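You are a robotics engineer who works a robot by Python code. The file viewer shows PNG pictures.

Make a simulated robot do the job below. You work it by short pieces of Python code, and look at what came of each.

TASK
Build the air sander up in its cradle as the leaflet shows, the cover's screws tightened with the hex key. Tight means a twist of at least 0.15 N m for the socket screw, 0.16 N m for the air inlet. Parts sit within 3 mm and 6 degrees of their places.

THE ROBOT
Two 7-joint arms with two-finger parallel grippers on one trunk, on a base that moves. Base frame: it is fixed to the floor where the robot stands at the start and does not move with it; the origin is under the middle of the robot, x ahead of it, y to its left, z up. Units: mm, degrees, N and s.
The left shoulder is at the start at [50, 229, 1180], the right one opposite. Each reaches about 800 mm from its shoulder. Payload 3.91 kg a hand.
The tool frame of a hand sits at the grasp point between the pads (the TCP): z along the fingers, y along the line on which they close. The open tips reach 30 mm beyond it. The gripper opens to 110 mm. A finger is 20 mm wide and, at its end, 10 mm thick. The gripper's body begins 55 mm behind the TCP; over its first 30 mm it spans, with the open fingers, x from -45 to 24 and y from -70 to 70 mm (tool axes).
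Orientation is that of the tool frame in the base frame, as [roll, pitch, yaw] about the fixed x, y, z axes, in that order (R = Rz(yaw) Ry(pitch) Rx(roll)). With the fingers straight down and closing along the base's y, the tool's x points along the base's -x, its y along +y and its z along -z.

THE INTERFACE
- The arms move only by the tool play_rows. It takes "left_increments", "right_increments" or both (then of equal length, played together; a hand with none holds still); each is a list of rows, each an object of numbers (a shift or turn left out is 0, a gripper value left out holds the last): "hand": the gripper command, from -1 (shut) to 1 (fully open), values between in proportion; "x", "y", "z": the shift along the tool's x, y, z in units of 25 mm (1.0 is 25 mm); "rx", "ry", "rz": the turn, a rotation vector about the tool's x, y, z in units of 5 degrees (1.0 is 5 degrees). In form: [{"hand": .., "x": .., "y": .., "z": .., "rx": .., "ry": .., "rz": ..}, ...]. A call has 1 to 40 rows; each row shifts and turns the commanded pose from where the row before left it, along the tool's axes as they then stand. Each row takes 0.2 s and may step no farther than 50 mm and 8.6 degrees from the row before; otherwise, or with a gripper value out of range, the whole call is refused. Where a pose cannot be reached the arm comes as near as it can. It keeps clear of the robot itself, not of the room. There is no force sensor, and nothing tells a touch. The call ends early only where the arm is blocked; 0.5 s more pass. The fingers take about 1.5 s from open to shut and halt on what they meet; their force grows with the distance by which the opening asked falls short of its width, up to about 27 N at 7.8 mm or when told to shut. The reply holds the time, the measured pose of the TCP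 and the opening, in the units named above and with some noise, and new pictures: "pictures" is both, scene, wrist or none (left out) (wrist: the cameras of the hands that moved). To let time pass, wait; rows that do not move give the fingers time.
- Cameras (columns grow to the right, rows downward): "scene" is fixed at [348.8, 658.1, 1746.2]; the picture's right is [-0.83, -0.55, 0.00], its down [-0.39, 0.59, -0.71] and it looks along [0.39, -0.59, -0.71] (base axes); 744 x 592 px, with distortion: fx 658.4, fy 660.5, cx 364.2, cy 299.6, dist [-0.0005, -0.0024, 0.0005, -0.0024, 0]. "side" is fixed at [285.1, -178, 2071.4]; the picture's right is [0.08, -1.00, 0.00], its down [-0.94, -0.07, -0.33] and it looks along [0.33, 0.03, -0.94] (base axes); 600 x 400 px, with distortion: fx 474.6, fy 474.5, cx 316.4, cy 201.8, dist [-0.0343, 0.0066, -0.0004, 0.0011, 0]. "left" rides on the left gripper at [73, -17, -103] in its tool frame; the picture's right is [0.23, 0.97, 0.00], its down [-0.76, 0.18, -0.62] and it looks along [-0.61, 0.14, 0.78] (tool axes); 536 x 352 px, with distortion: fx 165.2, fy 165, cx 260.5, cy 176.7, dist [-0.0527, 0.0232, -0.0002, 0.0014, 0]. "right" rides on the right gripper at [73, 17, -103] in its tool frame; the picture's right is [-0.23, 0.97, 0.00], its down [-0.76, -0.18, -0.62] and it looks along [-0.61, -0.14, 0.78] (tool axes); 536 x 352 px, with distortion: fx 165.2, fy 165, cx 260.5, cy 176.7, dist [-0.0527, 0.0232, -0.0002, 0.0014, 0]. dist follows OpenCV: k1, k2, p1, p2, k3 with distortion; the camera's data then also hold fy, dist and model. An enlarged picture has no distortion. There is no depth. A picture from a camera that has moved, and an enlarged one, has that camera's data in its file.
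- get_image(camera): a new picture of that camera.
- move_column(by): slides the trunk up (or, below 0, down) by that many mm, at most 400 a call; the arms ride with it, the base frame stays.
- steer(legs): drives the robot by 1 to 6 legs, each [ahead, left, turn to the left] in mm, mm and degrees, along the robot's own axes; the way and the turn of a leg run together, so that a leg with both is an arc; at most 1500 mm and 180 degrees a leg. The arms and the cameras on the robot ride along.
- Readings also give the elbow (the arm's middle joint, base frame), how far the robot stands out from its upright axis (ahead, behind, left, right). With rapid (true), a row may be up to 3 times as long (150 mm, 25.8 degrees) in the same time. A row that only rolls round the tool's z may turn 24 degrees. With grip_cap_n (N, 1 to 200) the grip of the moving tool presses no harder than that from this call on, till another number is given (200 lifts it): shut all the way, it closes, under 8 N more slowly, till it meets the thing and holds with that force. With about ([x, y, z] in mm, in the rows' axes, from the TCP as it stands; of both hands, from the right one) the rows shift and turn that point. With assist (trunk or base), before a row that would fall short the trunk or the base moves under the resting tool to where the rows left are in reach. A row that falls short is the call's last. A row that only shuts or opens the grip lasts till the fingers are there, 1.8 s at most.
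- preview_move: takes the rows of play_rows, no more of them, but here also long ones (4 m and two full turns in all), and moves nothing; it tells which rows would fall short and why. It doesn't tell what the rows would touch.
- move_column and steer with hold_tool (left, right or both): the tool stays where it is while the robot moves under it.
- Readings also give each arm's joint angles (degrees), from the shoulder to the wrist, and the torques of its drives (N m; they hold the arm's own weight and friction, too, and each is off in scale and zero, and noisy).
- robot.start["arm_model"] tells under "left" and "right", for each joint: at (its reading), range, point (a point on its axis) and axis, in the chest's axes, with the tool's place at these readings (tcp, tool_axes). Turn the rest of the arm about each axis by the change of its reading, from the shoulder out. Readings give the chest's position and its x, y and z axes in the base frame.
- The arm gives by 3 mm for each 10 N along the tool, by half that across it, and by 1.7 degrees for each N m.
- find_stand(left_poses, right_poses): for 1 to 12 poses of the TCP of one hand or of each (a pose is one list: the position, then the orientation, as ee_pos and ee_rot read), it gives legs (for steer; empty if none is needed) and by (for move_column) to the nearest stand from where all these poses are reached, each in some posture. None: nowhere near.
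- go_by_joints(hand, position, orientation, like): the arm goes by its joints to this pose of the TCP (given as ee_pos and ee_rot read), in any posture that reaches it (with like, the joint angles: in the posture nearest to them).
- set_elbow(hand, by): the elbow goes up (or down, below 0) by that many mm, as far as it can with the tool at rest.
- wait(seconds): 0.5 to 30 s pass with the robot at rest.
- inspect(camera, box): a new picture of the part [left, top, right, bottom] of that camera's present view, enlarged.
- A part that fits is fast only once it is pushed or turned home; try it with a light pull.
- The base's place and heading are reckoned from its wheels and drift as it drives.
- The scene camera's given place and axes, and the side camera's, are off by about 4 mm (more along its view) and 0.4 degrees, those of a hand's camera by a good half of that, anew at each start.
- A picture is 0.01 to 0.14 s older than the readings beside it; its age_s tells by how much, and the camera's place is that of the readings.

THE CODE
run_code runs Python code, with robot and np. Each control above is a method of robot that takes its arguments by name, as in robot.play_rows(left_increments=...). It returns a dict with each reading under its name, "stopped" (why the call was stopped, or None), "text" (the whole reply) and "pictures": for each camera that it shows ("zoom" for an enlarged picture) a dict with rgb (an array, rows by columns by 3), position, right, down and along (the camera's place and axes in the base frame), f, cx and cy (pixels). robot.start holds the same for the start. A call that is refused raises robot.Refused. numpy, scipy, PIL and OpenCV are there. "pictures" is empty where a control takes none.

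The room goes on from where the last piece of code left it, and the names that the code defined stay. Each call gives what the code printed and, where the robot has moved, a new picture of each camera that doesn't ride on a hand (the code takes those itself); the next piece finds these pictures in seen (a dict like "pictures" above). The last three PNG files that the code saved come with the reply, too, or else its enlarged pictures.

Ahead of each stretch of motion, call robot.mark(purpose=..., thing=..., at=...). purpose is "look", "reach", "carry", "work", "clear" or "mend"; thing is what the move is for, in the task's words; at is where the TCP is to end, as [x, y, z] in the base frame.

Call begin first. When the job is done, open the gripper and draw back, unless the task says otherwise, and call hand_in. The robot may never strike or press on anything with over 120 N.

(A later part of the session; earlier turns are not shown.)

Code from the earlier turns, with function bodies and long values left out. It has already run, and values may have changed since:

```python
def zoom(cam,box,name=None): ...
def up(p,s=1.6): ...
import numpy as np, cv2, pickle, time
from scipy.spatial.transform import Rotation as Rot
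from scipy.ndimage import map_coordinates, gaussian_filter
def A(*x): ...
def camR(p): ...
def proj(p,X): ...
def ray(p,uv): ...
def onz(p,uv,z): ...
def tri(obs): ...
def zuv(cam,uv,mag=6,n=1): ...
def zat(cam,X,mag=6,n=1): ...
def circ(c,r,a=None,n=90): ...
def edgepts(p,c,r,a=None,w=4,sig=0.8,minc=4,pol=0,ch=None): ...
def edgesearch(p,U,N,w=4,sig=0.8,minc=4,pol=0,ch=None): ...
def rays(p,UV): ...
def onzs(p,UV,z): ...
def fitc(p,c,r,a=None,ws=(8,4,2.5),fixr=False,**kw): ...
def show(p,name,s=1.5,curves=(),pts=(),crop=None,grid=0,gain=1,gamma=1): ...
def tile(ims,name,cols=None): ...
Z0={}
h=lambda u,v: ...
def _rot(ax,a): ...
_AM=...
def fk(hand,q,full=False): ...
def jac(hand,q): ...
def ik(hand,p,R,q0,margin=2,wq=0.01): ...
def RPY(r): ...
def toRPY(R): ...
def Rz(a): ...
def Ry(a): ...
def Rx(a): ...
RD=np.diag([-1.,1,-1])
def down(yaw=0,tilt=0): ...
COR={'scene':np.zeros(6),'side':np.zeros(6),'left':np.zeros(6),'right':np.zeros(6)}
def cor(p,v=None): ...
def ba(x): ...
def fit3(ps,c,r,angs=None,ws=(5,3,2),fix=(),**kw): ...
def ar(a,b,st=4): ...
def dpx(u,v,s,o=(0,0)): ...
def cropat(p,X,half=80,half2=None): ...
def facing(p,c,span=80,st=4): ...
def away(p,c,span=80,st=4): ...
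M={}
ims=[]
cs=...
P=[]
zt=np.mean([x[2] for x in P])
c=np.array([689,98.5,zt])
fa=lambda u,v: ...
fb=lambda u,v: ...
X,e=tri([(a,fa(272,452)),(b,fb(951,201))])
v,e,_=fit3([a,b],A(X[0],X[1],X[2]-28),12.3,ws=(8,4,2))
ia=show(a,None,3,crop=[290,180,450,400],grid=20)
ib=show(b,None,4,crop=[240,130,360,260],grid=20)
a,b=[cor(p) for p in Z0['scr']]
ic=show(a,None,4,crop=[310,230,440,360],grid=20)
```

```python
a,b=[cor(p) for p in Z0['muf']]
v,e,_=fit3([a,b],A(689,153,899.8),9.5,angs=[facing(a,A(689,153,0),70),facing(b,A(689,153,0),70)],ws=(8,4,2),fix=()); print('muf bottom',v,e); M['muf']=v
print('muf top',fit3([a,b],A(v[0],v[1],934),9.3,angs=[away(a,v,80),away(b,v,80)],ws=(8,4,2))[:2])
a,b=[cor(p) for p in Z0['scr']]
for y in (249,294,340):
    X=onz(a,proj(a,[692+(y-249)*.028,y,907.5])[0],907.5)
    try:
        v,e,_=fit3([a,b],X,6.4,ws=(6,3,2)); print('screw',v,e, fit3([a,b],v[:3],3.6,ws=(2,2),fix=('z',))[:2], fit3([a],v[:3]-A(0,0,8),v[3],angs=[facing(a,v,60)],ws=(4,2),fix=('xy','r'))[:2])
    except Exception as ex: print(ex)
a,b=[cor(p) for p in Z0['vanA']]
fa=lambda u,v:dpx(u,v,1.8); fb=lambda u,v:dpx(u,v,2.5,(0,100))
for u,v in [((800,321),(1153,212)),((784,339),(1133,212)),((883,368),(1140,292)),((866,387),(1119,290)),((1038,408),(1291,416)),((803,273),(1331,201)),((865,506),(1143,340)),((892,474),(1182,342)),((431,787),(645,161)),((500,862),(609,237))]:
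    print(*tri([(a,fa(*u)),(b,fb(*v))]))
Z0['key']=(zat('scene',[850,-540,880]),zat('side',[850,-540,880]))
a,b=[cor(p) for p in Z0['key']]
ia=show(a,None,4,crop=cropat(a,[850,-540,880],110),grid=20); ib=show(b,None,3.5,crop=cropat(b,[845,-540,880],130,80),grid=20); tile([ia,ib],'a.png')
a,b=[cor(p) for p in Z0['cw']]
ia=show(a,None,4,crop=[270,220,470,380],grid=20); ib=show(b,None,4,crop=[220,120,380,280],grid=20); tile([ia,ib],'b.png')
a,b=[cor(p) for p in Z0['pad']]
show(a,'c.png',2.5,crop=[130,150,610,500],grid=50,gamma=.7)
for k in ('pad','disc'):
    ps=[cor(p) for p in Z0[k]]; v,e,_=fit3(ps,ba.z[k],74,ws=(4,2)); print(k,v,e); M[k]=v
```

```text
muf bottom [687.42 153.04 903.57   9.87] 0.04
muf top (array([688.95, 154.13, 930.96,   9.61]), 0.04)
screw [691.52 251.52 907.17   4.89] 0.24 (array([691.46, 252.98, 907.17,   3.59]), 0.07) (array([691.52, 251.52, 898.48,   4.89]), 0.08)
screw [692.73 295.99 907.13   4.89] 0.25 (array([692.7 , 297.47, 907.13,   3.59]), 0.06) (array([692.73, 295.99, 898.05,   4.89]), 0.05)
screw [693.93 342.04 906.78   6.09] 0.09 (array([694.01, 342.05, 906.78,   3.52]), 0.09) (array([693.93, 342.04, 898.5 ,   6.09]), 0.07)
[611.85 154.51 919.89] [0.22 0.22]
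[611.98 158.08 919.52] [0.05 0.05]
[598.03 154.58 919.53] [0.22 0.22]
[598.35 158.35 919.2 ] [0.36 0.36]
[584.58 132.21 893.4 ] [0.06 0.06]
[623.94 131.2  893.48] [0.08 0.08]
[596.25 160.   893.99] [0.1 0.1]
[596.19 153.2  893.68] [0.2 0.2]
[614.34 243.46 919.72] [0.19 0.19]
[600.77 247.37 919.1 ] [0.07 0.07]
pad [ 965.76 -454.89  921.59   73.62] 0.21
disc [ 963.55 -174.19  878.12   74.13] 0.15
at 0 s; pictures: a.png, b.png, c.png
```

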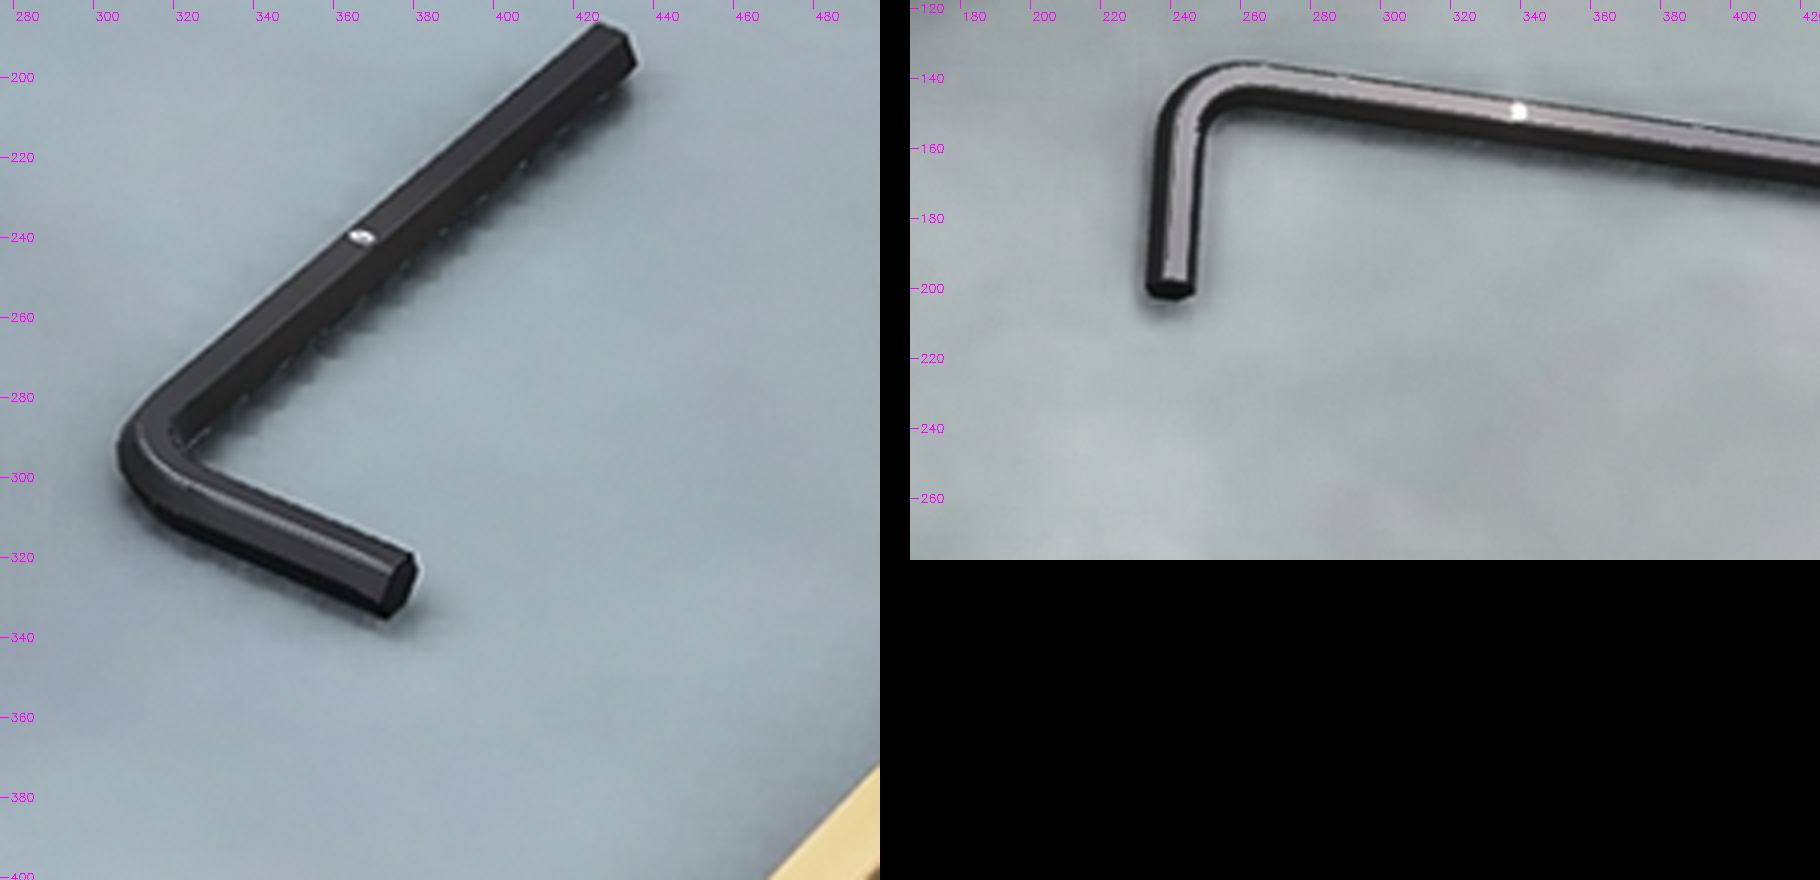

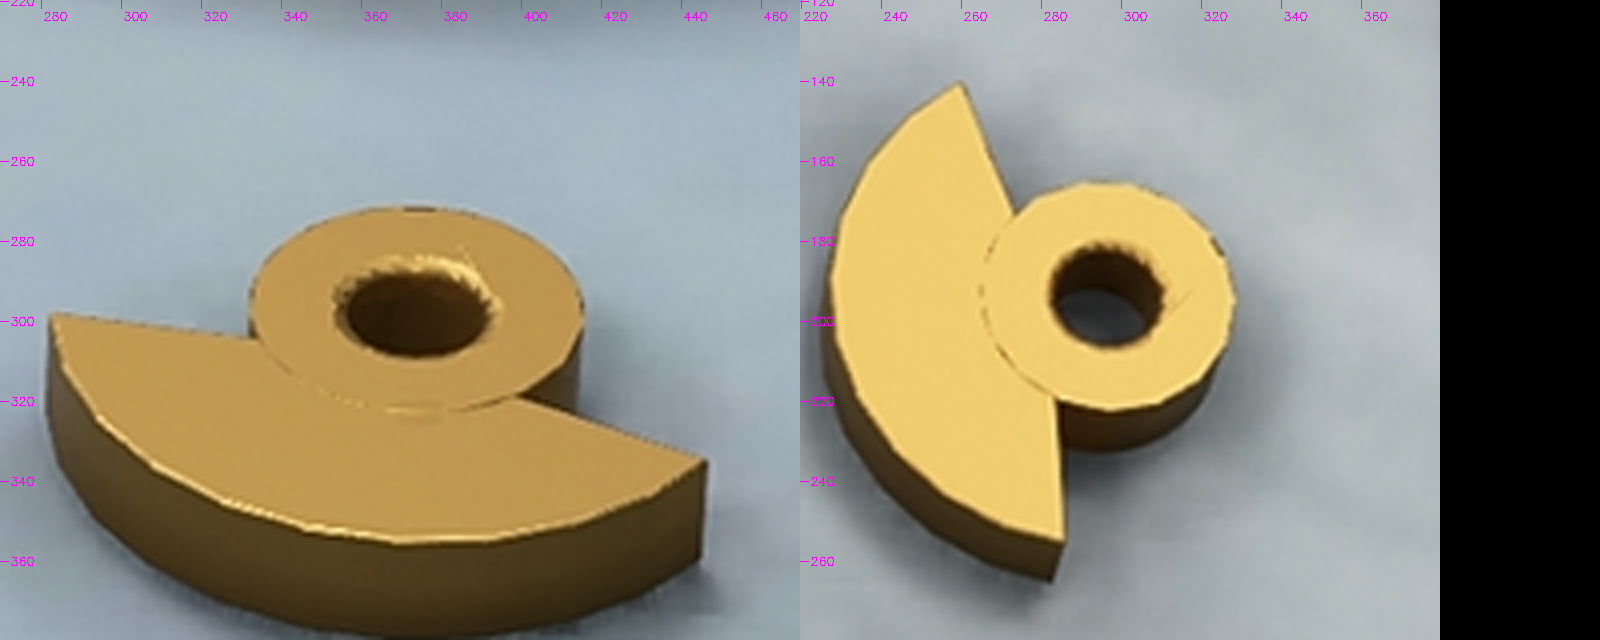

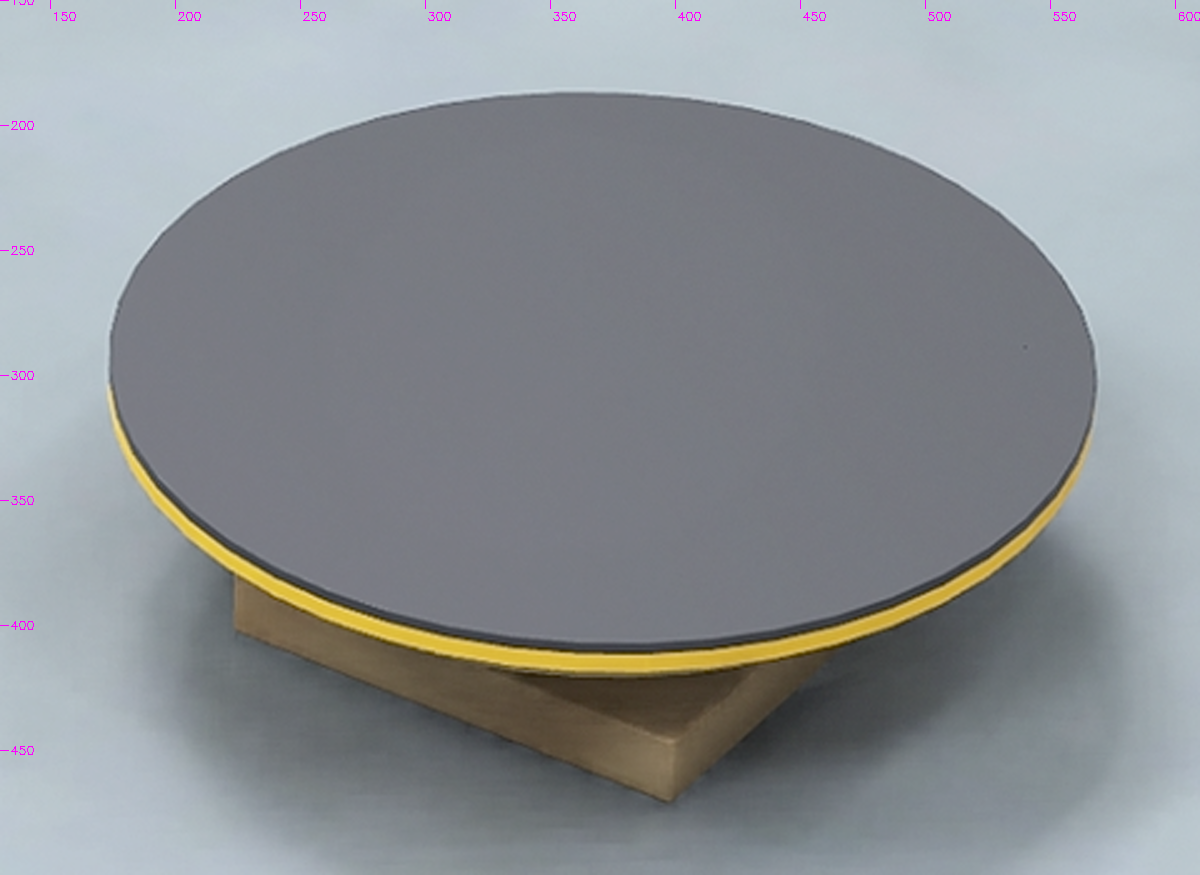

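```python
p=zat('left',[965,-455,910]); i1=show(p,None,2,gamma=.7)
a,b=[cor(q) for q in Z0['key']]
ca=[int(v) for v in cropat(a,[850,-540,880],110)][:2]; cb=[int(v) for v in cropat(b,[845,-540,880],130,80)][:2]
fa=lambda u,v:dpx(u,v,4,ca); fb=lambda u,v:dpx(u-910,v,3.5,cb)
print('dot',*tri([(a,fa(362,236)),(b,fb(1519,111))]))
print('short end',*tri([(a,fa(402,586)),(b,fb(1170,290))]))
zk=879.5
print('long end',onz(a,fa(618,45),zk),'corner',onz(b,fb(1183,80),zk),'shortend',onz(b,fb(1170,290),zk), 'w', onz(b,fb(1147,250),zk)-onz(b,fb(1198,250),zk))
a,b=[cor(q) for q in Z0['cw']]
fa=lambda u,v:dpx(u,v,4,(270,220)); fb=lambda u,v:dpx(u-800,v,4,(220,120))
T1=tri([(a,fa(50,313)),(b,fb(961,82))]); T2=tri([(a,fa(708,460)),(b,fb(1065,541))]); print(T1,T2)
X,e=tri([(a,fa(417,310)),(b,fb(1107,296))]); v,e,_=fit3([a,b],X,14.5,ws=(3,2),angs=[ar(-180,20),ar(-180,20)]); print('cw hub',v,e,fit3([a,b],v[:3],6.3,ws=(3,2),fix=('z',))[:2]); M['cw']=v
print('cw bottom',tri([(a,fa(702,558)),(b,fb(1053,582))]))
for T in (T1,T2):
    d=T[0][:2]-v[:2]; print(np.linalg.norm(d),np.degrees(np.arctan2(d[1],d[0])))
a,b=[cor(q) for q in Z0['disc']]
i2=show(a,None,5,crop=[300,380,480,440]); tile([i1,i2],'a.png',1)
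a=cor(Z0['pad'][0]); fa=lambda u,v:dpx(u,v,2.5,(130,150))
print('block',[onz(a,fa(*u),877) for u in [(235,632),(671,803)]], onz(a,fa(674,738),890))
```

```text
dot [ 869.06 -558.67  885.91] [0.21 0.21]
short end [ 840.8  -512.77  882.74] [0.11 0.11]
long end [ 867.62 -611.98  879.5 ] corner [ 873.13 -516.    879.5 ] shortend [ 842.19 -513.68  879.5 ] w [-0.52  6.77  0.  ]
(array([ 910.92, -310.96,  888.78]), array([0.16, 0.16])) (array([ 852.12, -324.8 ,  889.14]), array([0.01, 0.01]))
cw hub [ 883.74 -328.45  889.94   14.76] 0.14 (array([ 883.43, -328.49,  889.94,    6.61]), 0.17)
cw bottom (array([ 851.95, -324.9 ,  878.3 ]), array([0.02, 0.02]))
32.31644375116158 32.756889662141184
31.832655011199027 173.4193167028335
block [array([1007.26, -418.92,  877.  ]), array([ 929.42, -417.75,  877.  ])] [ 928.73 -416.    890.  ]
at 0 s; pictures: a.png
```

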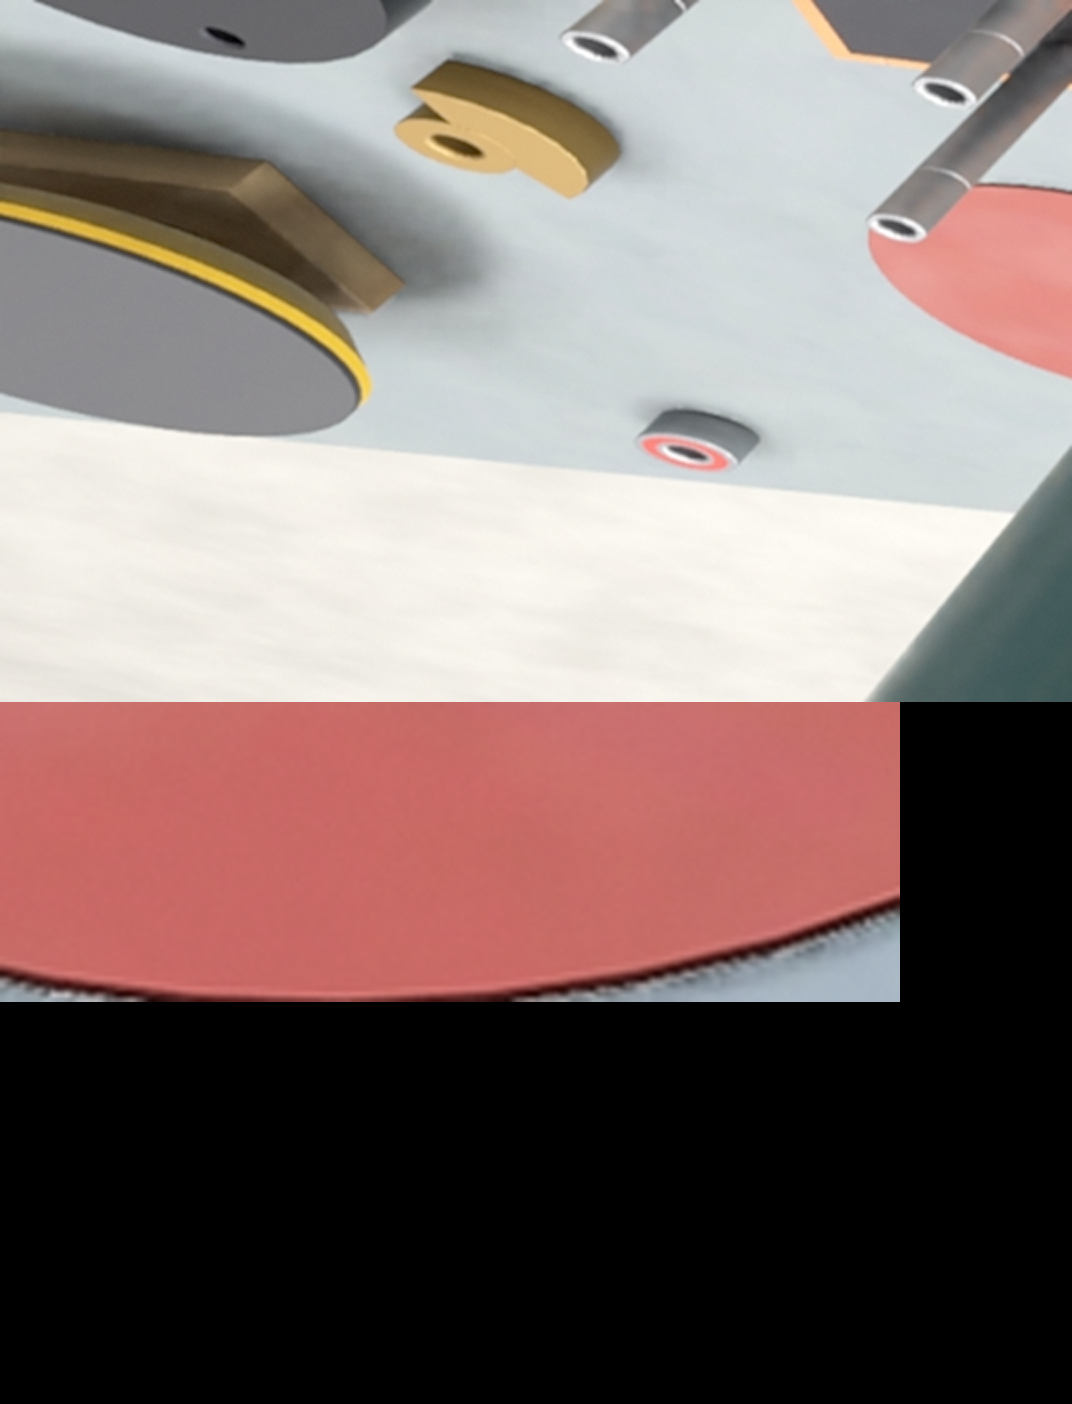

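```python
r=robot.get_image(camera='left'); print(r.keys()); print(r['text'])
L=[]
for i in range(8):
    r=robot.get_image(camera='left'); p=r['pictures']['left']; L.append(np.r_[p['position'],p['along']*1000])
print(np.array(L))
r=robot.preview_move(left_increments=[{'x':-4}]); print(r)
ims=[]
for cam in ('left','right'):
    base=robot.get_image(camera=cam)['pictures'][cam]
    P=np.array(robot.start[cam+'_ee_pos']); R=RPY(robot.start[cam+'_ee_rot'])
    for sy in (-1,1):
        X=P+R@A(0,sy*58,18); p=zuv(cam,proj(base,X)[0]); Z0['tip%s%d'%(cam,sy)]=p
        box=[P+R@A(x,sy*y,z) for x in np.arange(-10,10.1,2) for y in (55,65) for z in (30,)]+[P+R@A(x,sy*55,z) for x in (-10,10) for z in np.arange(0,30,2)]
        ims.append(show(p,None,1.5,curves=[np.array(box)],gamma=.6))
tile(ims,'a.png',2)
```

```text
dict_keys(['stopped', 'text', 'taken', 'pictures'])
taken
[[ 199.9  353.2 1226.   607.4  143.7 -781.3]
 [ 199.9  353.2 1226.   607.4  143.7 -781.3]
 [ 199.9  353.2 1226.   607.4  143.7 -781.3]
 [ 199.9  353.2 1226.   607.4  143.7 -781.3]
 [ 199.9  353.2 1226.   607.4  143.7 -781.3]
 [ 199.9  353.2 1226.   607.4  143.7 -781.3]
 [ 199.9  353.2 1226.   607.4  143.7 -781.3]
 [ 199.9  353.2 1226.   607.4  143.7 -781.3]]
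{'stopped': None, 'text': 'every row is in reach', 'every row is in reach': '', 'pictures': {}}
at 0 s; pictures: scene, side, a.png
```

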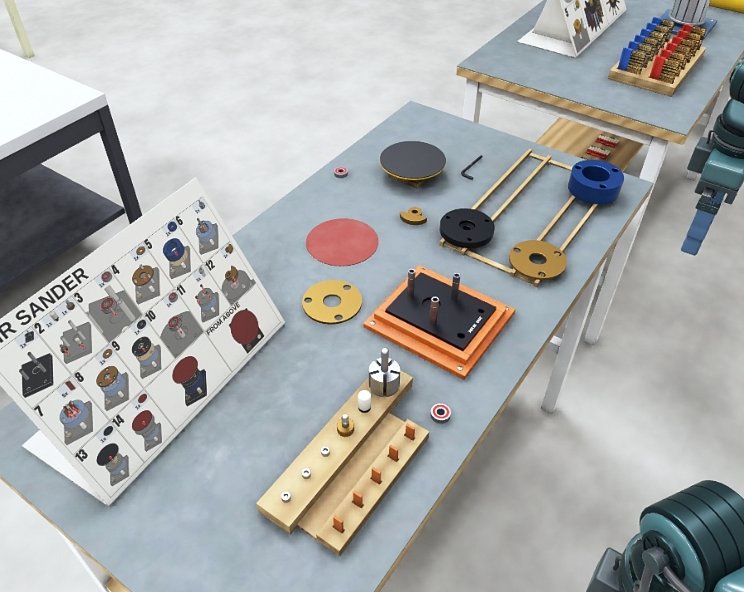

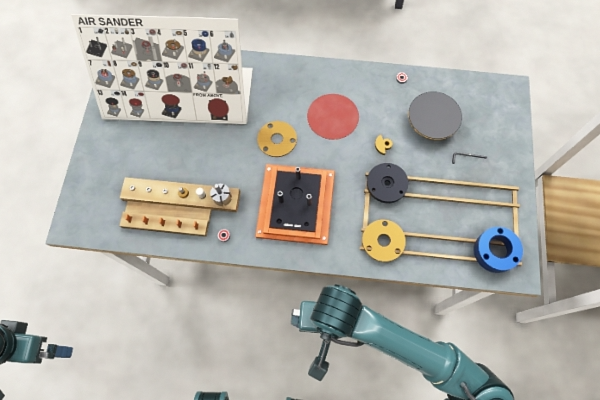

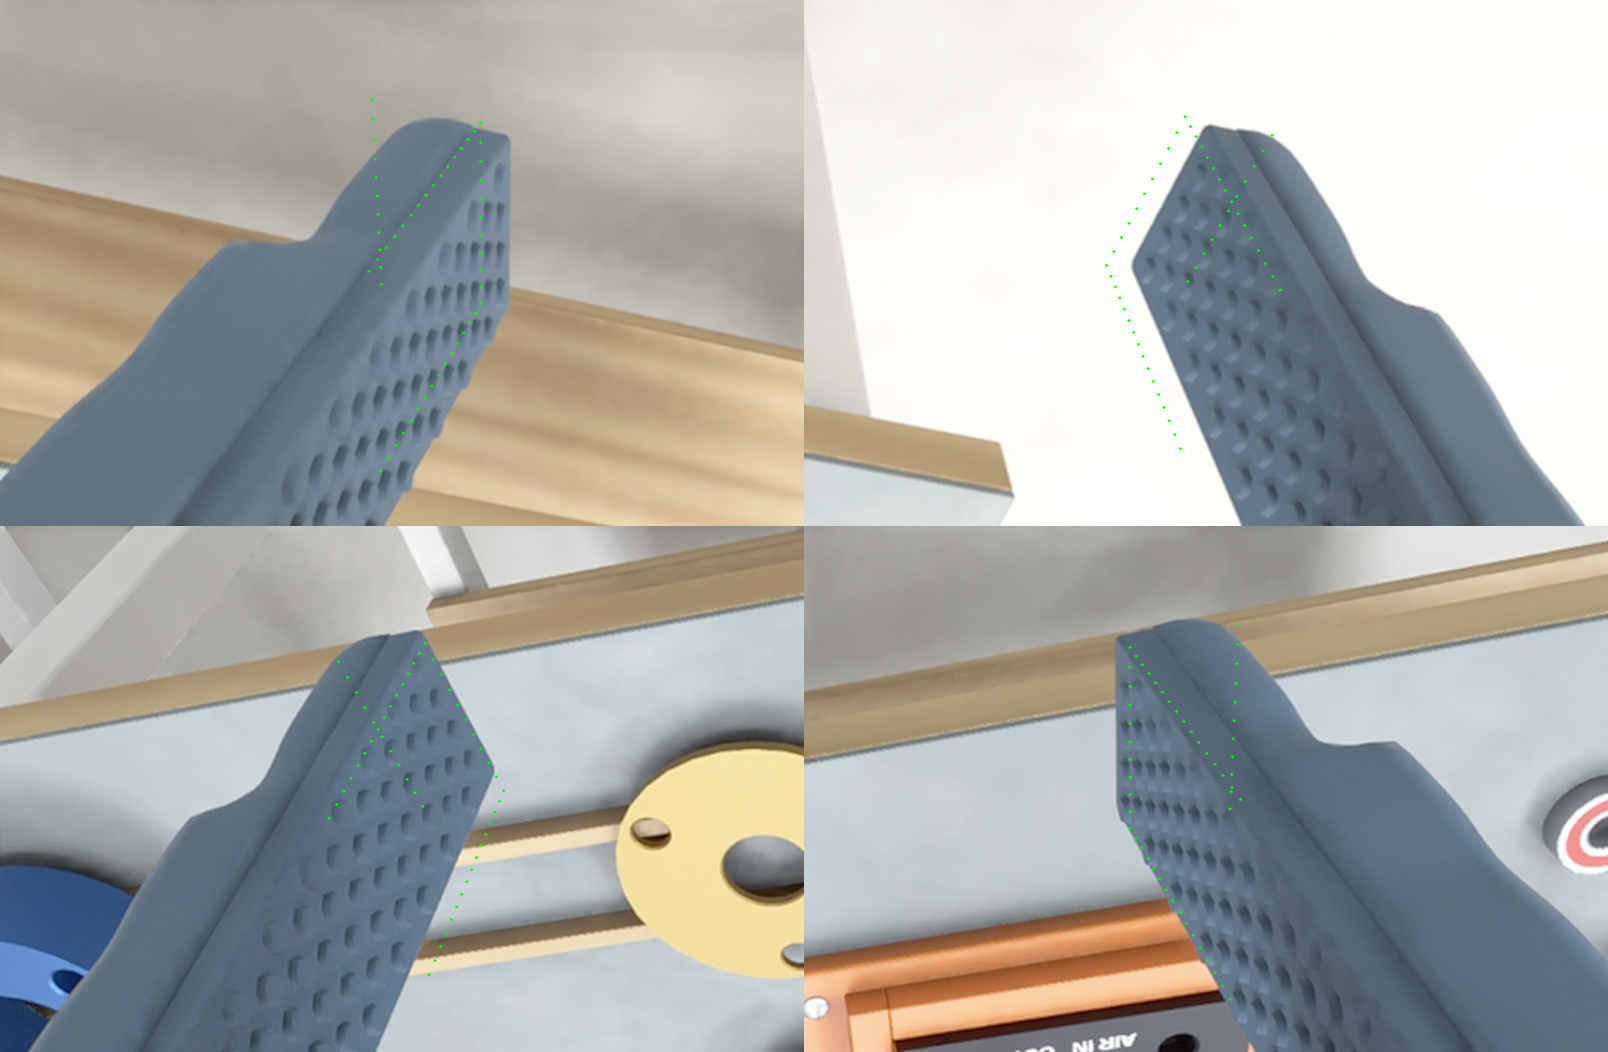

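```python
lib=r'''
def family(hand,p,R,n=48):
    """all postures (by elbow swivel) for a TCP pose in chest axes"""
    sg=1 if hand=='left' else -1
    S=A(50,229*sg,0); W=p-R[:,2]*190; d=np.linalg.norm(W-S)
    L1=np.hypot(310,20); L2=np.hypot(300,20)
    if d>L1+L2-1 or d<200: return []
    u=(W-S)/d; a=(L1**2-L2**2+d*d)/(2*d); rr=np.sqrt(L1**2-a*a)
    e1=A(0,0,-1)-u*(-u[2]); e1/=np.linalg.norm(e1); e2=np.cross(u,e1)
    _,_,P0,AX0=fk(hand,[0]*7,True); R0=fk(hand,[0]*7)[1]
    q4=np.degrees(np.pi-np.arccos((L1**2+L2**2-d*d)/(2*L1*L2))+np.arctan2(20,310)+np.arctan2(20,300))
    _,_,P1,_=fk(hand,[0,0,0,q4,0,0,0],True)
    def fr(a,b):
        a=a/np.linalg.norm(a); b=b-a*(a@b); b/=np.linalg.norm(b); return np.stack([a,b,np.cross(a,b)],1)
    F0=fr(P1[5]-S,P1[3]-S); rg=_AM[hand]['rg']; out=[]
    import warnings
    for ph in np.linspace(-180,180,n,endpoint=False):
        E=u*a+rr*(e1*np.cos(np.radians(ph))+e2*np.sin(np.radians(ph)))
        Rs=fr(u,E)@F0.T
        with warnings.catch_warnings():
            warnings.simplefilter('ignore')
            e=Rot.from_matrix(Rs).as_euler('YXZ',degrees=True)
            Rw=(Rs@Ry(-q4)).T@R@R0.T; w=Rot.from_matrix(Rw).as_euler('ZYZ',degrees=True)
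        for ee in (e,A(e[0]+180,180-e[1],e[2]+180)):
            for ww in (w,A(w[0]+180,-w[1],w[2]+180)):
                q=A(-ee[0],ee[1]*sg,ee[2]*sg,q4,ww[0]*sg,-ww[1],ww[2]*sg); q=(q+180)%360-180
                m=np.minimum(q-rg[:,0],rg[:,1]-q)
                if m.min()>0: out.append((ph,q,S+E,m))
    return out
'''
open('lib6.py','w').write(lib); exec(lib)
F=family('left',A(273.7,369.9,-56.7),RD)
print(len(F),max(np.linalg.norm(fk('left',q)[0]-A(273.7,369.9,-56.7)) for _,q,_,_ in F))
F=family('right',A(364.1,-202.1,2.3),RD)
print(len(F),max(np.linalg.norm(fk('right',q)[0]-A(364.1,-202.1,2.3)) for _,q,_,_ in F))
for f in F[::2]: print(f[0],f[1],f[2])
T={'left':{'muf':(688,153,935),'out':(629,-127,945),'outHi':(629,-127,1030),'bear1':(590,86,907),'vane':(606,245,935),'ctr':(711,-94,945),'ctrHi':(711,-94,1080),'plate2':(880,-22,907),'scr':(694,342,930)},
'right':{'plate1':(605,-327,915),'cyl':(597,-612,930),'ctr':(711,-94,945),'ctrHi':(711,-94,1080),'plate2':(880,-22,907),'cw':(884,-328,908),'key':(870,-550,908)}}
for bx,by,bz in [(300,-80,1180),(300,-80,1230),(300,-80,1280),(340,-80,1180),(340,-80,1230),(340,-80,1280),(340,-130,1230)]:
    s=''
    for hnd,d in T.items():
        s+=' | '
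        for k,p in d.items():
            F=family(hnd,A(*p)-A(bx,by,bz),RD,24); s+='%s %s '%(k,int(max(m[:6].min() for _,_,_,m in F)) if F else '-')
    print(bx,by,bz,s)
```

```text
22 0.10485510603978664
30 0.12545379068304816
-135.0 [ 163.68   34.31 -144.58  113.2   141.62  -76.44   42.93] [ 139.43 -394.15  247.44]
-135.0 [-16.32 145.69  35.42 113.2  141.62 -76.44  42.93] [ 139.43 -394.15  247.44]
-127.5 [ 158.84   39.1  -137.41  113.2   136.65  -80.59   47.83] [ 153.65 -414.01  227.  ]
-127.5 [-21.16 140.9   42.59 113.2  136.65 -80.59  47.83] [ 153.65 -414.01  227.  ]
-120.0 [ 152.88   43.34 -129.2   113.2   132.11  -85.13   52.31] [ 168.9  -430.46  204.39]
-120.0 [-27.12 136.66  50.8  113.2  132.11 -85.13  52.31] [ 168.9  -430.46  204.39]
-112.5 [ 145.68   46.84 -119.83  113.2   127.94  -90.     56.39] [ 184.92 -443.23  180.  ]
-112.5 [-34.32 133.16  60.17 113.2  127.94 -90.    56.39] [ 184.92 -443.23  180.  ]
-105.0 [ 137.28   49.4  -109.29  113.2   124.12  -95.14   60.13] [ 201.45 -452.09  154.25]
-105.0 [-42.72 130.6   70.71 113.2  124.12 -95.14  60.13] [ 201.45 -452.09  154.25]
-97.5 [ 127.92   50.85  -97.83  113.2   120.6  -100.5    63.56] [ 218.18 -456.9   127.58]
-97.5 [ -52.08  129.15   82.17  113.2   120.6  -100.5    63.56] [ 218.18 -456.9   127.58]
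-90.0 [ 118.13   51.06  -85.95  113.2   117.33 -106.06   66.72] [ 234.85 -457.56  100.45]
-90.0 [ -61.87  128.94   94.05  113.2   117.33 -106.06   66.72] [ 234.85 -457.56  100.45]
-82.5 [ 108.57   50.    -74.29  113.2   114.29 -111.78   69.65] [ 251.17 -454.07   73.32]
300 -80 1180  | muf 24 out 28 outHi 30 bear1 7 vane 10 ctr 34 ctrHi 33 plate2 31 scr 30  | plate1 8 cyl 37 ctr 39 ctrHi 36 plate2 4 cw 39 key 38 
300 -80 1230  | muf 27 out 30 outHi 29 bear1 11 vane 13 ctr 33 ctrHi 32 plate2 29 scr 34  | plate1 11 cyl 39 ctr 36 ctrHi 33 plate2 - cw 40 key 37 
300 -80 1280  | muf 31 out 29 outHi 30 bear1 17 vane 18 ctr 34 ctrHi 35 plate2 25 scr 44  | plate1 17 cyl 43 ctr 37 ctrHi 37 plate2 - cw 41 key 26 
340 -80 1180  | muf 15 out 28 outHi 29 bear1 - vane 3 ctr 35 ctrHi 34 plate2 36 scr 29  | plate1 0 cyl 31 ctr 35 ctrHi 37 plate2 16 cw 38 key 39 
340 -80 1230  | muf 18 out 29 outHi 28 bear1 4 vane 6 ctr 33 ctrHi 33 plate2 36 scr 32  | plate1 4 cyl 34 ctr 36 ctrHi 34 plate2 14 cw 38 key 44 
340 -80 1280  | muf 23 out 28 outHi 29 bear1 10 vane 11 ctr 35 ctrHi 35 plate2 33 scr 36  | plate1 10 cyl 38 ctr 37 ctrHi 34 plate2 10 cw 41 key 48 
340 -130 1230  | muf 19 out 24 outHi 21 bear1 2 vane 11 ctr 34 ctrHi 32 plate2 37 scr 34  | plate1 4 cyl 25 ctr 32 ctrHi 32 plate2 - cw 38 key 42
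at 0 s; pictures: none, as the robot has not moved
```

```python
SHOTS=[]
def hshot(cam,Xs,mag=6,tag=''):
    base=robot.get_image(camera=cam)['pictures'][cam]; base['cam']=cam
    ps=[zuv(cam,proj(cor(base),X)[0],mag) for X in Xs]
    SHOTS.append(dict(cam=cam,ps=ps,base=base,tag=tag)); return ps
hshot('right',[[605,-327,895],[640,-94,908],[600,100,890],[693,297,907],[597,-612,932]],tag='start')
hshot('left',[[711,-94,935],[763,-332,905],[964,-174,878],[1000,-350,887]],tag='start')
robot.mark(purpose='reach',thing='the bench with the air sander parts',at=[574,290,1193])
r=robot.move_column(by=70); print(r['text'])
r=robot.steer(legs=[[300,-80,0]]); print(r['text']); LAST=r
```

```text
time: 1.4
left_ee_pos: [274.6, 370.6, 1191.7]
left_ee_rot: [-180.0, 0.0, -179.9]
left_width: 109.8
left_joint angles: [28.5, 112.7, -9.9, 129.7, 118.2, -92.1, 32.6]
left_joint torques: [2.48, 7.9, 3.92, -2.6, 0.15, -0.11, 0.03]
left_elbow: [13.2, 518.5, 1364.7]
right_ee_pos: [364.6, -201.9, 1251.9]
right_ee_rot: [-179.9, 0.0, 179.9]
right_width: 109.9
right_joint angles: [103.3, 48.9, -67.9, 113.3, -67.5, 115.1, -108.8]
right_joint torques: [12.79, -3.48, 4.24, -2.53, 0.2, 0.36, -0.11]
right_elbow: [259.9, -452.7, 1310.3]
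trunk travel left (down, up): [-470.0, 33.0]
robot x, y, heading: [0.5, -3.4, -0.2]
stands out: [409.0, 295.0, 589.0, 519.0]
chest position: [0.3, -0.8, 1250.6]
chest axes: [[1.0, 0.0, -0.0002], [0.0, 1.0, 0.0], [0.0002, 0.0, 1.0]]
time: 3.8
left_ee_pos: [571.6, 290.0, 1192.5]
left_ee_rot: [-180.0, 0.0, 179.8]
left_width: 109.8
left_joint angles: [28.4, 112.8, -9.8, 129.6, 118.3, -92.1, 32.5]
left_joint torques: [2.36, 7.71, 3.84, -2.22, 0.07, -0.03, 0.07]
left_elbow: [306.3, 435.0, 1364.9]
right_ee_pos: [660.7, -283.0, 1251.3]
right_ee_rot: [-179.9, 0.0, 179.8]
right_width: 109.9
right_joint angles: [103.4, 48.9, -67.9, 113.2, -67.4, 115.1, -108.8]
right_joint torques: [12.21, -2.82, 3.99, -2.5, 0.13, 0.28, -0.08]
right_elbow: [558.1, -530.9, 1305.8]
trunk travel left (down, up): [-470.0, 33.0]
robot x, y, heading: [293.1, -81.1, -0.2]
stands out: [409.0, 295.0, 589.0, 519.0]
chest position: [297.8, -80.3, 1249.8]
chest axes: [[1.0, -0.003, -0.0003], [0.003, 1.0, 0.0001], [0.0003, -0.0001, 1.0]]
at 4 s; pictures: scene, side, 103_zoom.png, 104_zoom.png, 105_zoom.png
```

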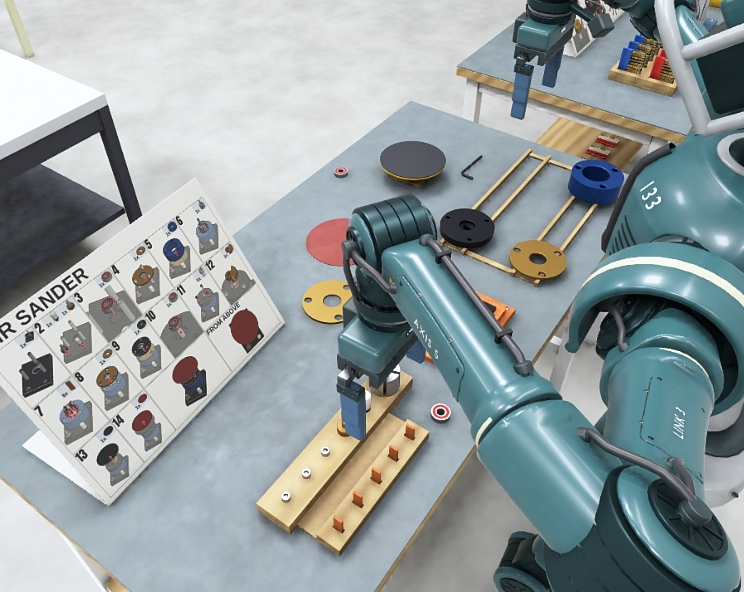

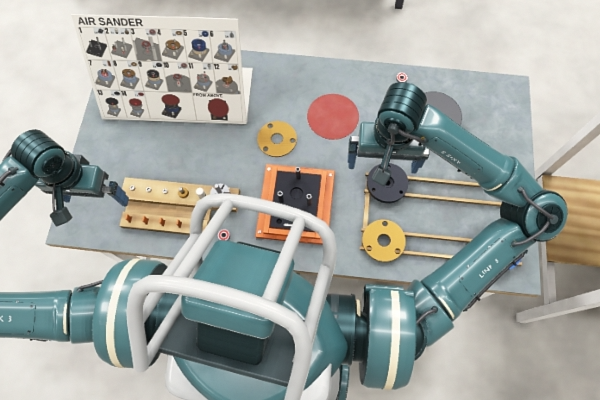

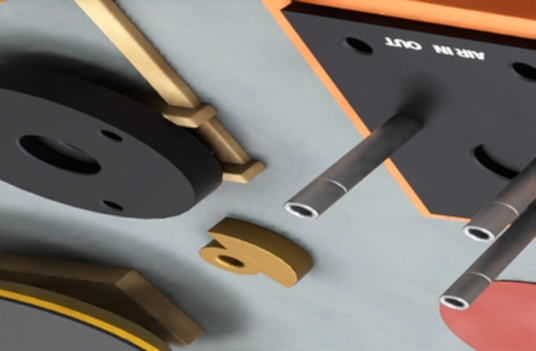

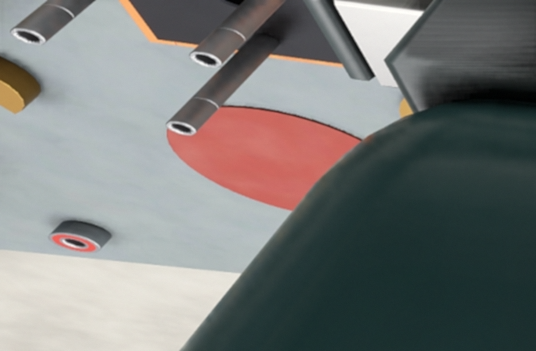

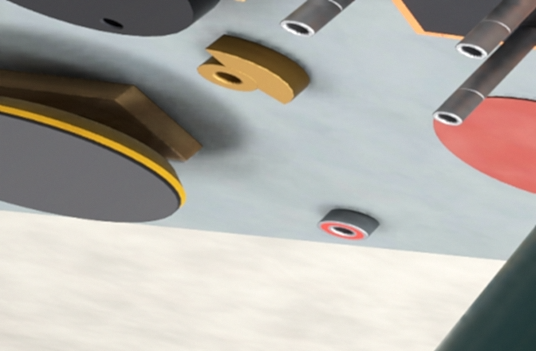

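```python
lib=r'''
def nominal(cam):
    sg=-1 if cam=='left' else 1
    p=robot.start['pictures'][cam]; P=np.array(robot.start[cam+'_ee_pos']); R=RPY(robot.start[cam+'_ee_rot'])
    return R.T@(p['position']-P), R.T@camR(p)
'''
exec(lib)
for cam in ('left','right'):
    p=robot.get_image(camera=cam)['pictures'][cam]; P=np.array(LAST[cam+'_ee_pos']); R=RPY(LAST[cam+'_ee_rot'])
    print(cam,R.T@(p['position']-P),nominal(cam)[0]); 
    with np.printoptions(precision=4): print((R.T@camR(p)).T.ravel(),'\n',nominal(cam)[1].T.ravel())
    print(p['position'],robot.start['pictures'][cam]['position'])
pr=hshot('right',[[605,-327,895],[640,-94,908],[720,-94,930],[763,-332,905],[590,86,886],[597,-612,932]],tag='A')
pl=hshot('left',[[711,-94,935],[590,86,886],[688,130,920],[693,297,907],[605,-327,895]],tag='A')
tile([p['rgb'] for p in pr+pl],'a.png',3)
```

```text
left [  73.14  -16.96 -103.9 ] [  74.23  -16.57 -102.8 ]
[ 0.228   0.9737  0.001  -0.7614  0.1789 -0.623  -0.6068  0.1413  0.7822] 
 [ 0.2271  0.9739 -0.0012 -0.761   0.1767 -0.6242 -0.6077  0.1427  0.7813]
[ 498.4  273.3 1296.4] [ 199.9  353.2 1226. ]
right [  73.96   16.66 -102.33] [  75.13   17.59 -102.13]
[-0.2276  0.9737 -0.0019 -0.7618 -0.1793 -0.6225 -0.6065 -0.1403  0.7826] 
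 [-0.2249  0.9744 -0.0035 -0.7621 -0.1781 -0.6225 -0.6072 -0.1374  0.7826]
[ 586.8 -265.9 1353.6] [ 290.  -184.7 1284.6]
at 4 s; pictures: a.png
```

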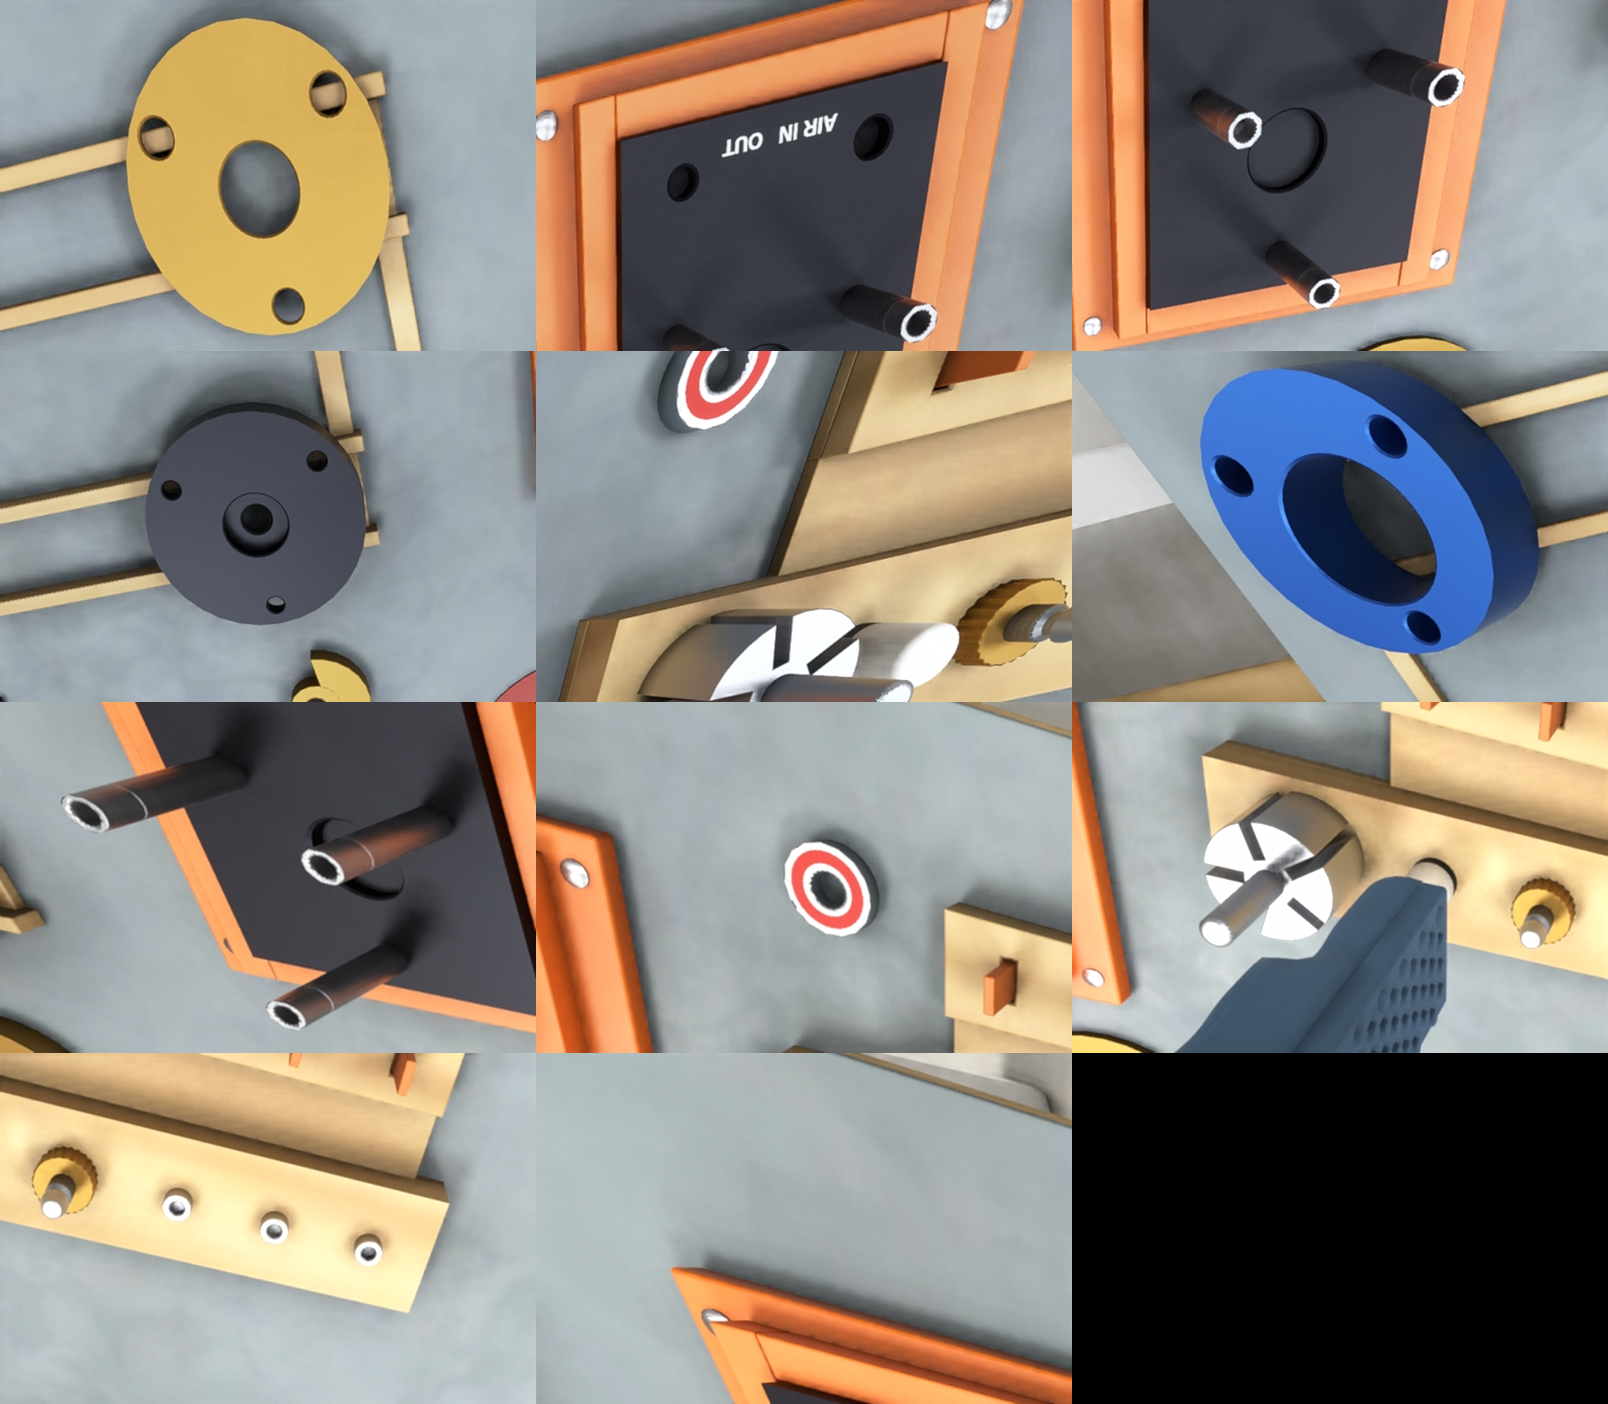

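```python
lib=r'''
def _nomR(cam):
    s=1 if cam=='left' else -1
    al=A(-0.6072,0.1412*s,0.7819); al/=np.linalg.norm(al); ri=A(0.2265*s,0.974,0); ri-=al*(al@ri); ri/=np.linalg.norm(ri)
    return np.stack([ri,np.cross(al,ri),al],1)
NOM={'left':(A(73.6,-16.9,-103),_nomR('left')),'right':(A(73.6,16.9,-103),_nomR('right'))}
def rv(w): return Rot.from_rotvec(np.radians(w)).as_matrix()
def torv(R): return np.degrees(Rot.from_matrix(R).as_rotvec())
def mount(cam,v=None):
    v=COR[cam] if v is None else v; t,R=NOM[cam]; return t+v[:3],R@rv(v[3:])
def handcam(p,pose,v=None):
    """picture p with its camera put on the tool pose (p,R)"""
    raw=p.get('raw',p); t,Rm=mount(raw['cam'],v); q=dict(raw); q['raw']=raw
    q['position']=pose[0]+pose[1]@t; q['right'],q['down'],q['along']=(pose[1]@Rm).T
    return q
ID=(np.zeros(3),np.eye(3))
def pose_from_cam(p):
    raw=p.get('raw',p); t,Rm=NOM[raw['cam']]; R=camR(raw)@Rm.T; return np.array(raw['position'])-R@t,R
def pose_read(r,hand): return np.array(r[hand+'_ee_pos'],float),RPY(r[hand+'_ee_rot'])
def pmean(ps,w=None):
    w=np.ones(len(ps)) if w is None else np.array(w,float)
    return np.average([p for p,_ in ps],0,w),Rot.from_matrix([R for _,R in ps]).mean(w).as_matrix()
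PIV=A(700,-90,0)
def B2W(pose,o):
    Q=Rz(o[2]); return Q@(pose[0]-PIV)+PIV+A(o[0],o[1],0),Q@pose[1]
def padd(pose,d): return pose[0]+d[:3],rv(d[3:])@pose[1]
def pdiff(a,b): return np.r_[a[0]-b[0],torv(a[1]@b[1].T)]
def align(p,curves,R=16):
    im=gaussian_filter(p['rgb'].astype(float),(1,1,0)); gy,gx=np.gradient(im,axis=(0,1)); H,W=im.shape[:2]
    U=[];N=[]
    for C in curves:
        u=proj(p,C); t=np.gradient(u,axis=0); t/=np.linalg.norm(t,axis=1)[:,None]+1e-9; U.append(u); N.append(np.stack([t[:,1],-t[:,0]],1))
    U=np.vstack(U);N=np.vstack(N); k=(U[:,0]>R)&(U[:,0]<W-R-1)&(U[:,1]>R)&(U[:,1]<H-R-1); U=U[k];N=N[k]
    if len(U)<8: return None
    Ui=U.round().astype(int); S=np.zeros((2*R+1,2*R+1))
    for (u,v),n in zip(Ui,N):
        g=gx[v-R:v+R+1,u-R:u+R+1]*n[0]+gy[v-R:v+R+1,u-R:u+R+1]*n[1]; S+=np.sqrt(np.minimum(np.linalg.norm(g,axis=2),40))
    j,i=np.unravel_index(S.argmax(),S.shape); return A(i-R,j-R)
def shifted(p,d): q=dict(p); q['cx']=p['cx']+d[0]; q['cy']=p['cy']+d[1]; return q
def inview(p,C,m=3):
    U=proj(p,C); H,W=p['rgb'].shape[:2]; fr=(np.atleast_2d(C)-p['position'])@np.array(p['along'])>0
    return fr&(U[:,0]>m)&(U[:,0]<W-m)&(U[:,1]>m)&(U[:,1]<H-m)
def observe(p,F,R=16,each=False,maxe=0.22,minfrac=0.6):
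    """F: name->(x,y,z,r). gives name->(pixel of the centre, radius, rms, edge points)"""
    vis={k:v for k,v in F.items() if inview(p,circ(v[:3],v[3],n=24)).mean()>=0.75}
    if not vis: return {}
    d=align(p,[circ(v[:3],v[3],n=40) for v in vis.values()],R) if R else A(0,0)
    if d is None: return {}
    out={}
    for k,v in vis.items():
        q=shifted(p,d); d2=align(q,[circ(v[:3],v[3],n=60)],3)
        if d2 is not None: q=shifted(q,d2)
        c,r,e,E=fitc(q,v[:3],v[3],ws=(3,2))
        if e<maxe and len(E)>90*minfrac and abs(r-v[3])<0.25+0.012*v[3]: out[k]=(proj(q,c)[0],r,e,E)
    return out
'''
open('lib7.py','w').write(lib); exec(lib)
WF={k:M[k].copy() for k in ('pF','pL','pR','pocket','out','bear1','bear2','plate1','plate2','cover','cyl','disc','rotor')}
WF['airin']=A(631.5,-55.94,908.1,7.21); WF['cwh']=A(883.43,-328.49,889.94,6.6)
for i,(x,y) in enumerate([(691.46,252.98),(692.7,297.47),(694.01,342.05)]): WF['scr%d'%i]=A(x,y,907,3.57)
GRP={'pF':'post','pL':'post','pR':'post','pocket':'base','out':'base','airin':'base','bear1':'bear','bear2':'bear','scr0':'scr','scr1':'scr','scr2':'scr'}
for k,rin,rh,a0 in (('plate1',17.22,7.52,-1.5),('plate2',17.22,7.52,-93.7),('cover',16.84,5.1,-1.5),('cyl',30.06,7.68,-1.5)):
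    v=M[k]; WF[k+'i']=np.r_[v[:3]+(A(4,-.1,0) if k=='cyl' else 0),rin]; GRP[k]=k; GRP[k+'i']=k
    for j,a in enumerate((0,125,-125)): WF[k+'h%d'%j]=np.r_[circ(v[:3],44.37,[a0+a])[0],rh]; GRP[k+'h%d'%j]=k
OBS=[]  # (source, picture, name, pixel)
for k,pp in Z0.items():
    if k.startswith('tip'): continue
    for p in pp:
        for n,o in observe(cor(p),WF,R=3).items():
            if not any(s==p['cam'] and nn==n for s,_,nn,_ in OBS): OBS.append((p['cam'],p,n,o[0]))
print(len(OBS))
ims=[]
for i,sh in enumerate(SHOTS):
    rd=robot.start if sh['tag']=='start' else LAST
    sh['poseB']=pmean([pose_read(rd,sh['cam']),pose_from_cam(sh['base'])]); sh['stand']=0 if sh['tag']=='start' else 1
    for p in sh['ps']:
        q=handcam(p,sh['poseB']); o=observe(q,WF,R=24,maxe=0.3)
        for n,v in o.items(): OBS.append((i,p,n,v[0]))
        print(i,sh['cam'],{n:(v[0]-proj(q,WF[n][:3])[0]).round(0).tolist() for n,v in o.items()})
```

```text
62
0 right {'plate1h1': [-4.0, -13.0], 'plate1h2': [0.0, -13.0]}
0 right {}
0 right {'bear1': [-28.0, -5.0]}
0 right {}
0 right {}
1 left {}
1 left {'coverh1': [28.0, 8.0]}
1 left {}
1 left {}
2 right {}
2 right {}
2 right {}
2 right {'coverh1': [-17.0, 1.0], 'coverh2': [-12.0, -2.0]}
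2 right {}
2 right {'cylh2': [21.0, 2.0]}
3 left {}
3 left {}
3 left {}
3 left {'scr1': [4.0, -0.0], 'scr2': [0.0, -1.0]}
3 left {}
at 4 s; pictures: none, as the robot has not moved
```

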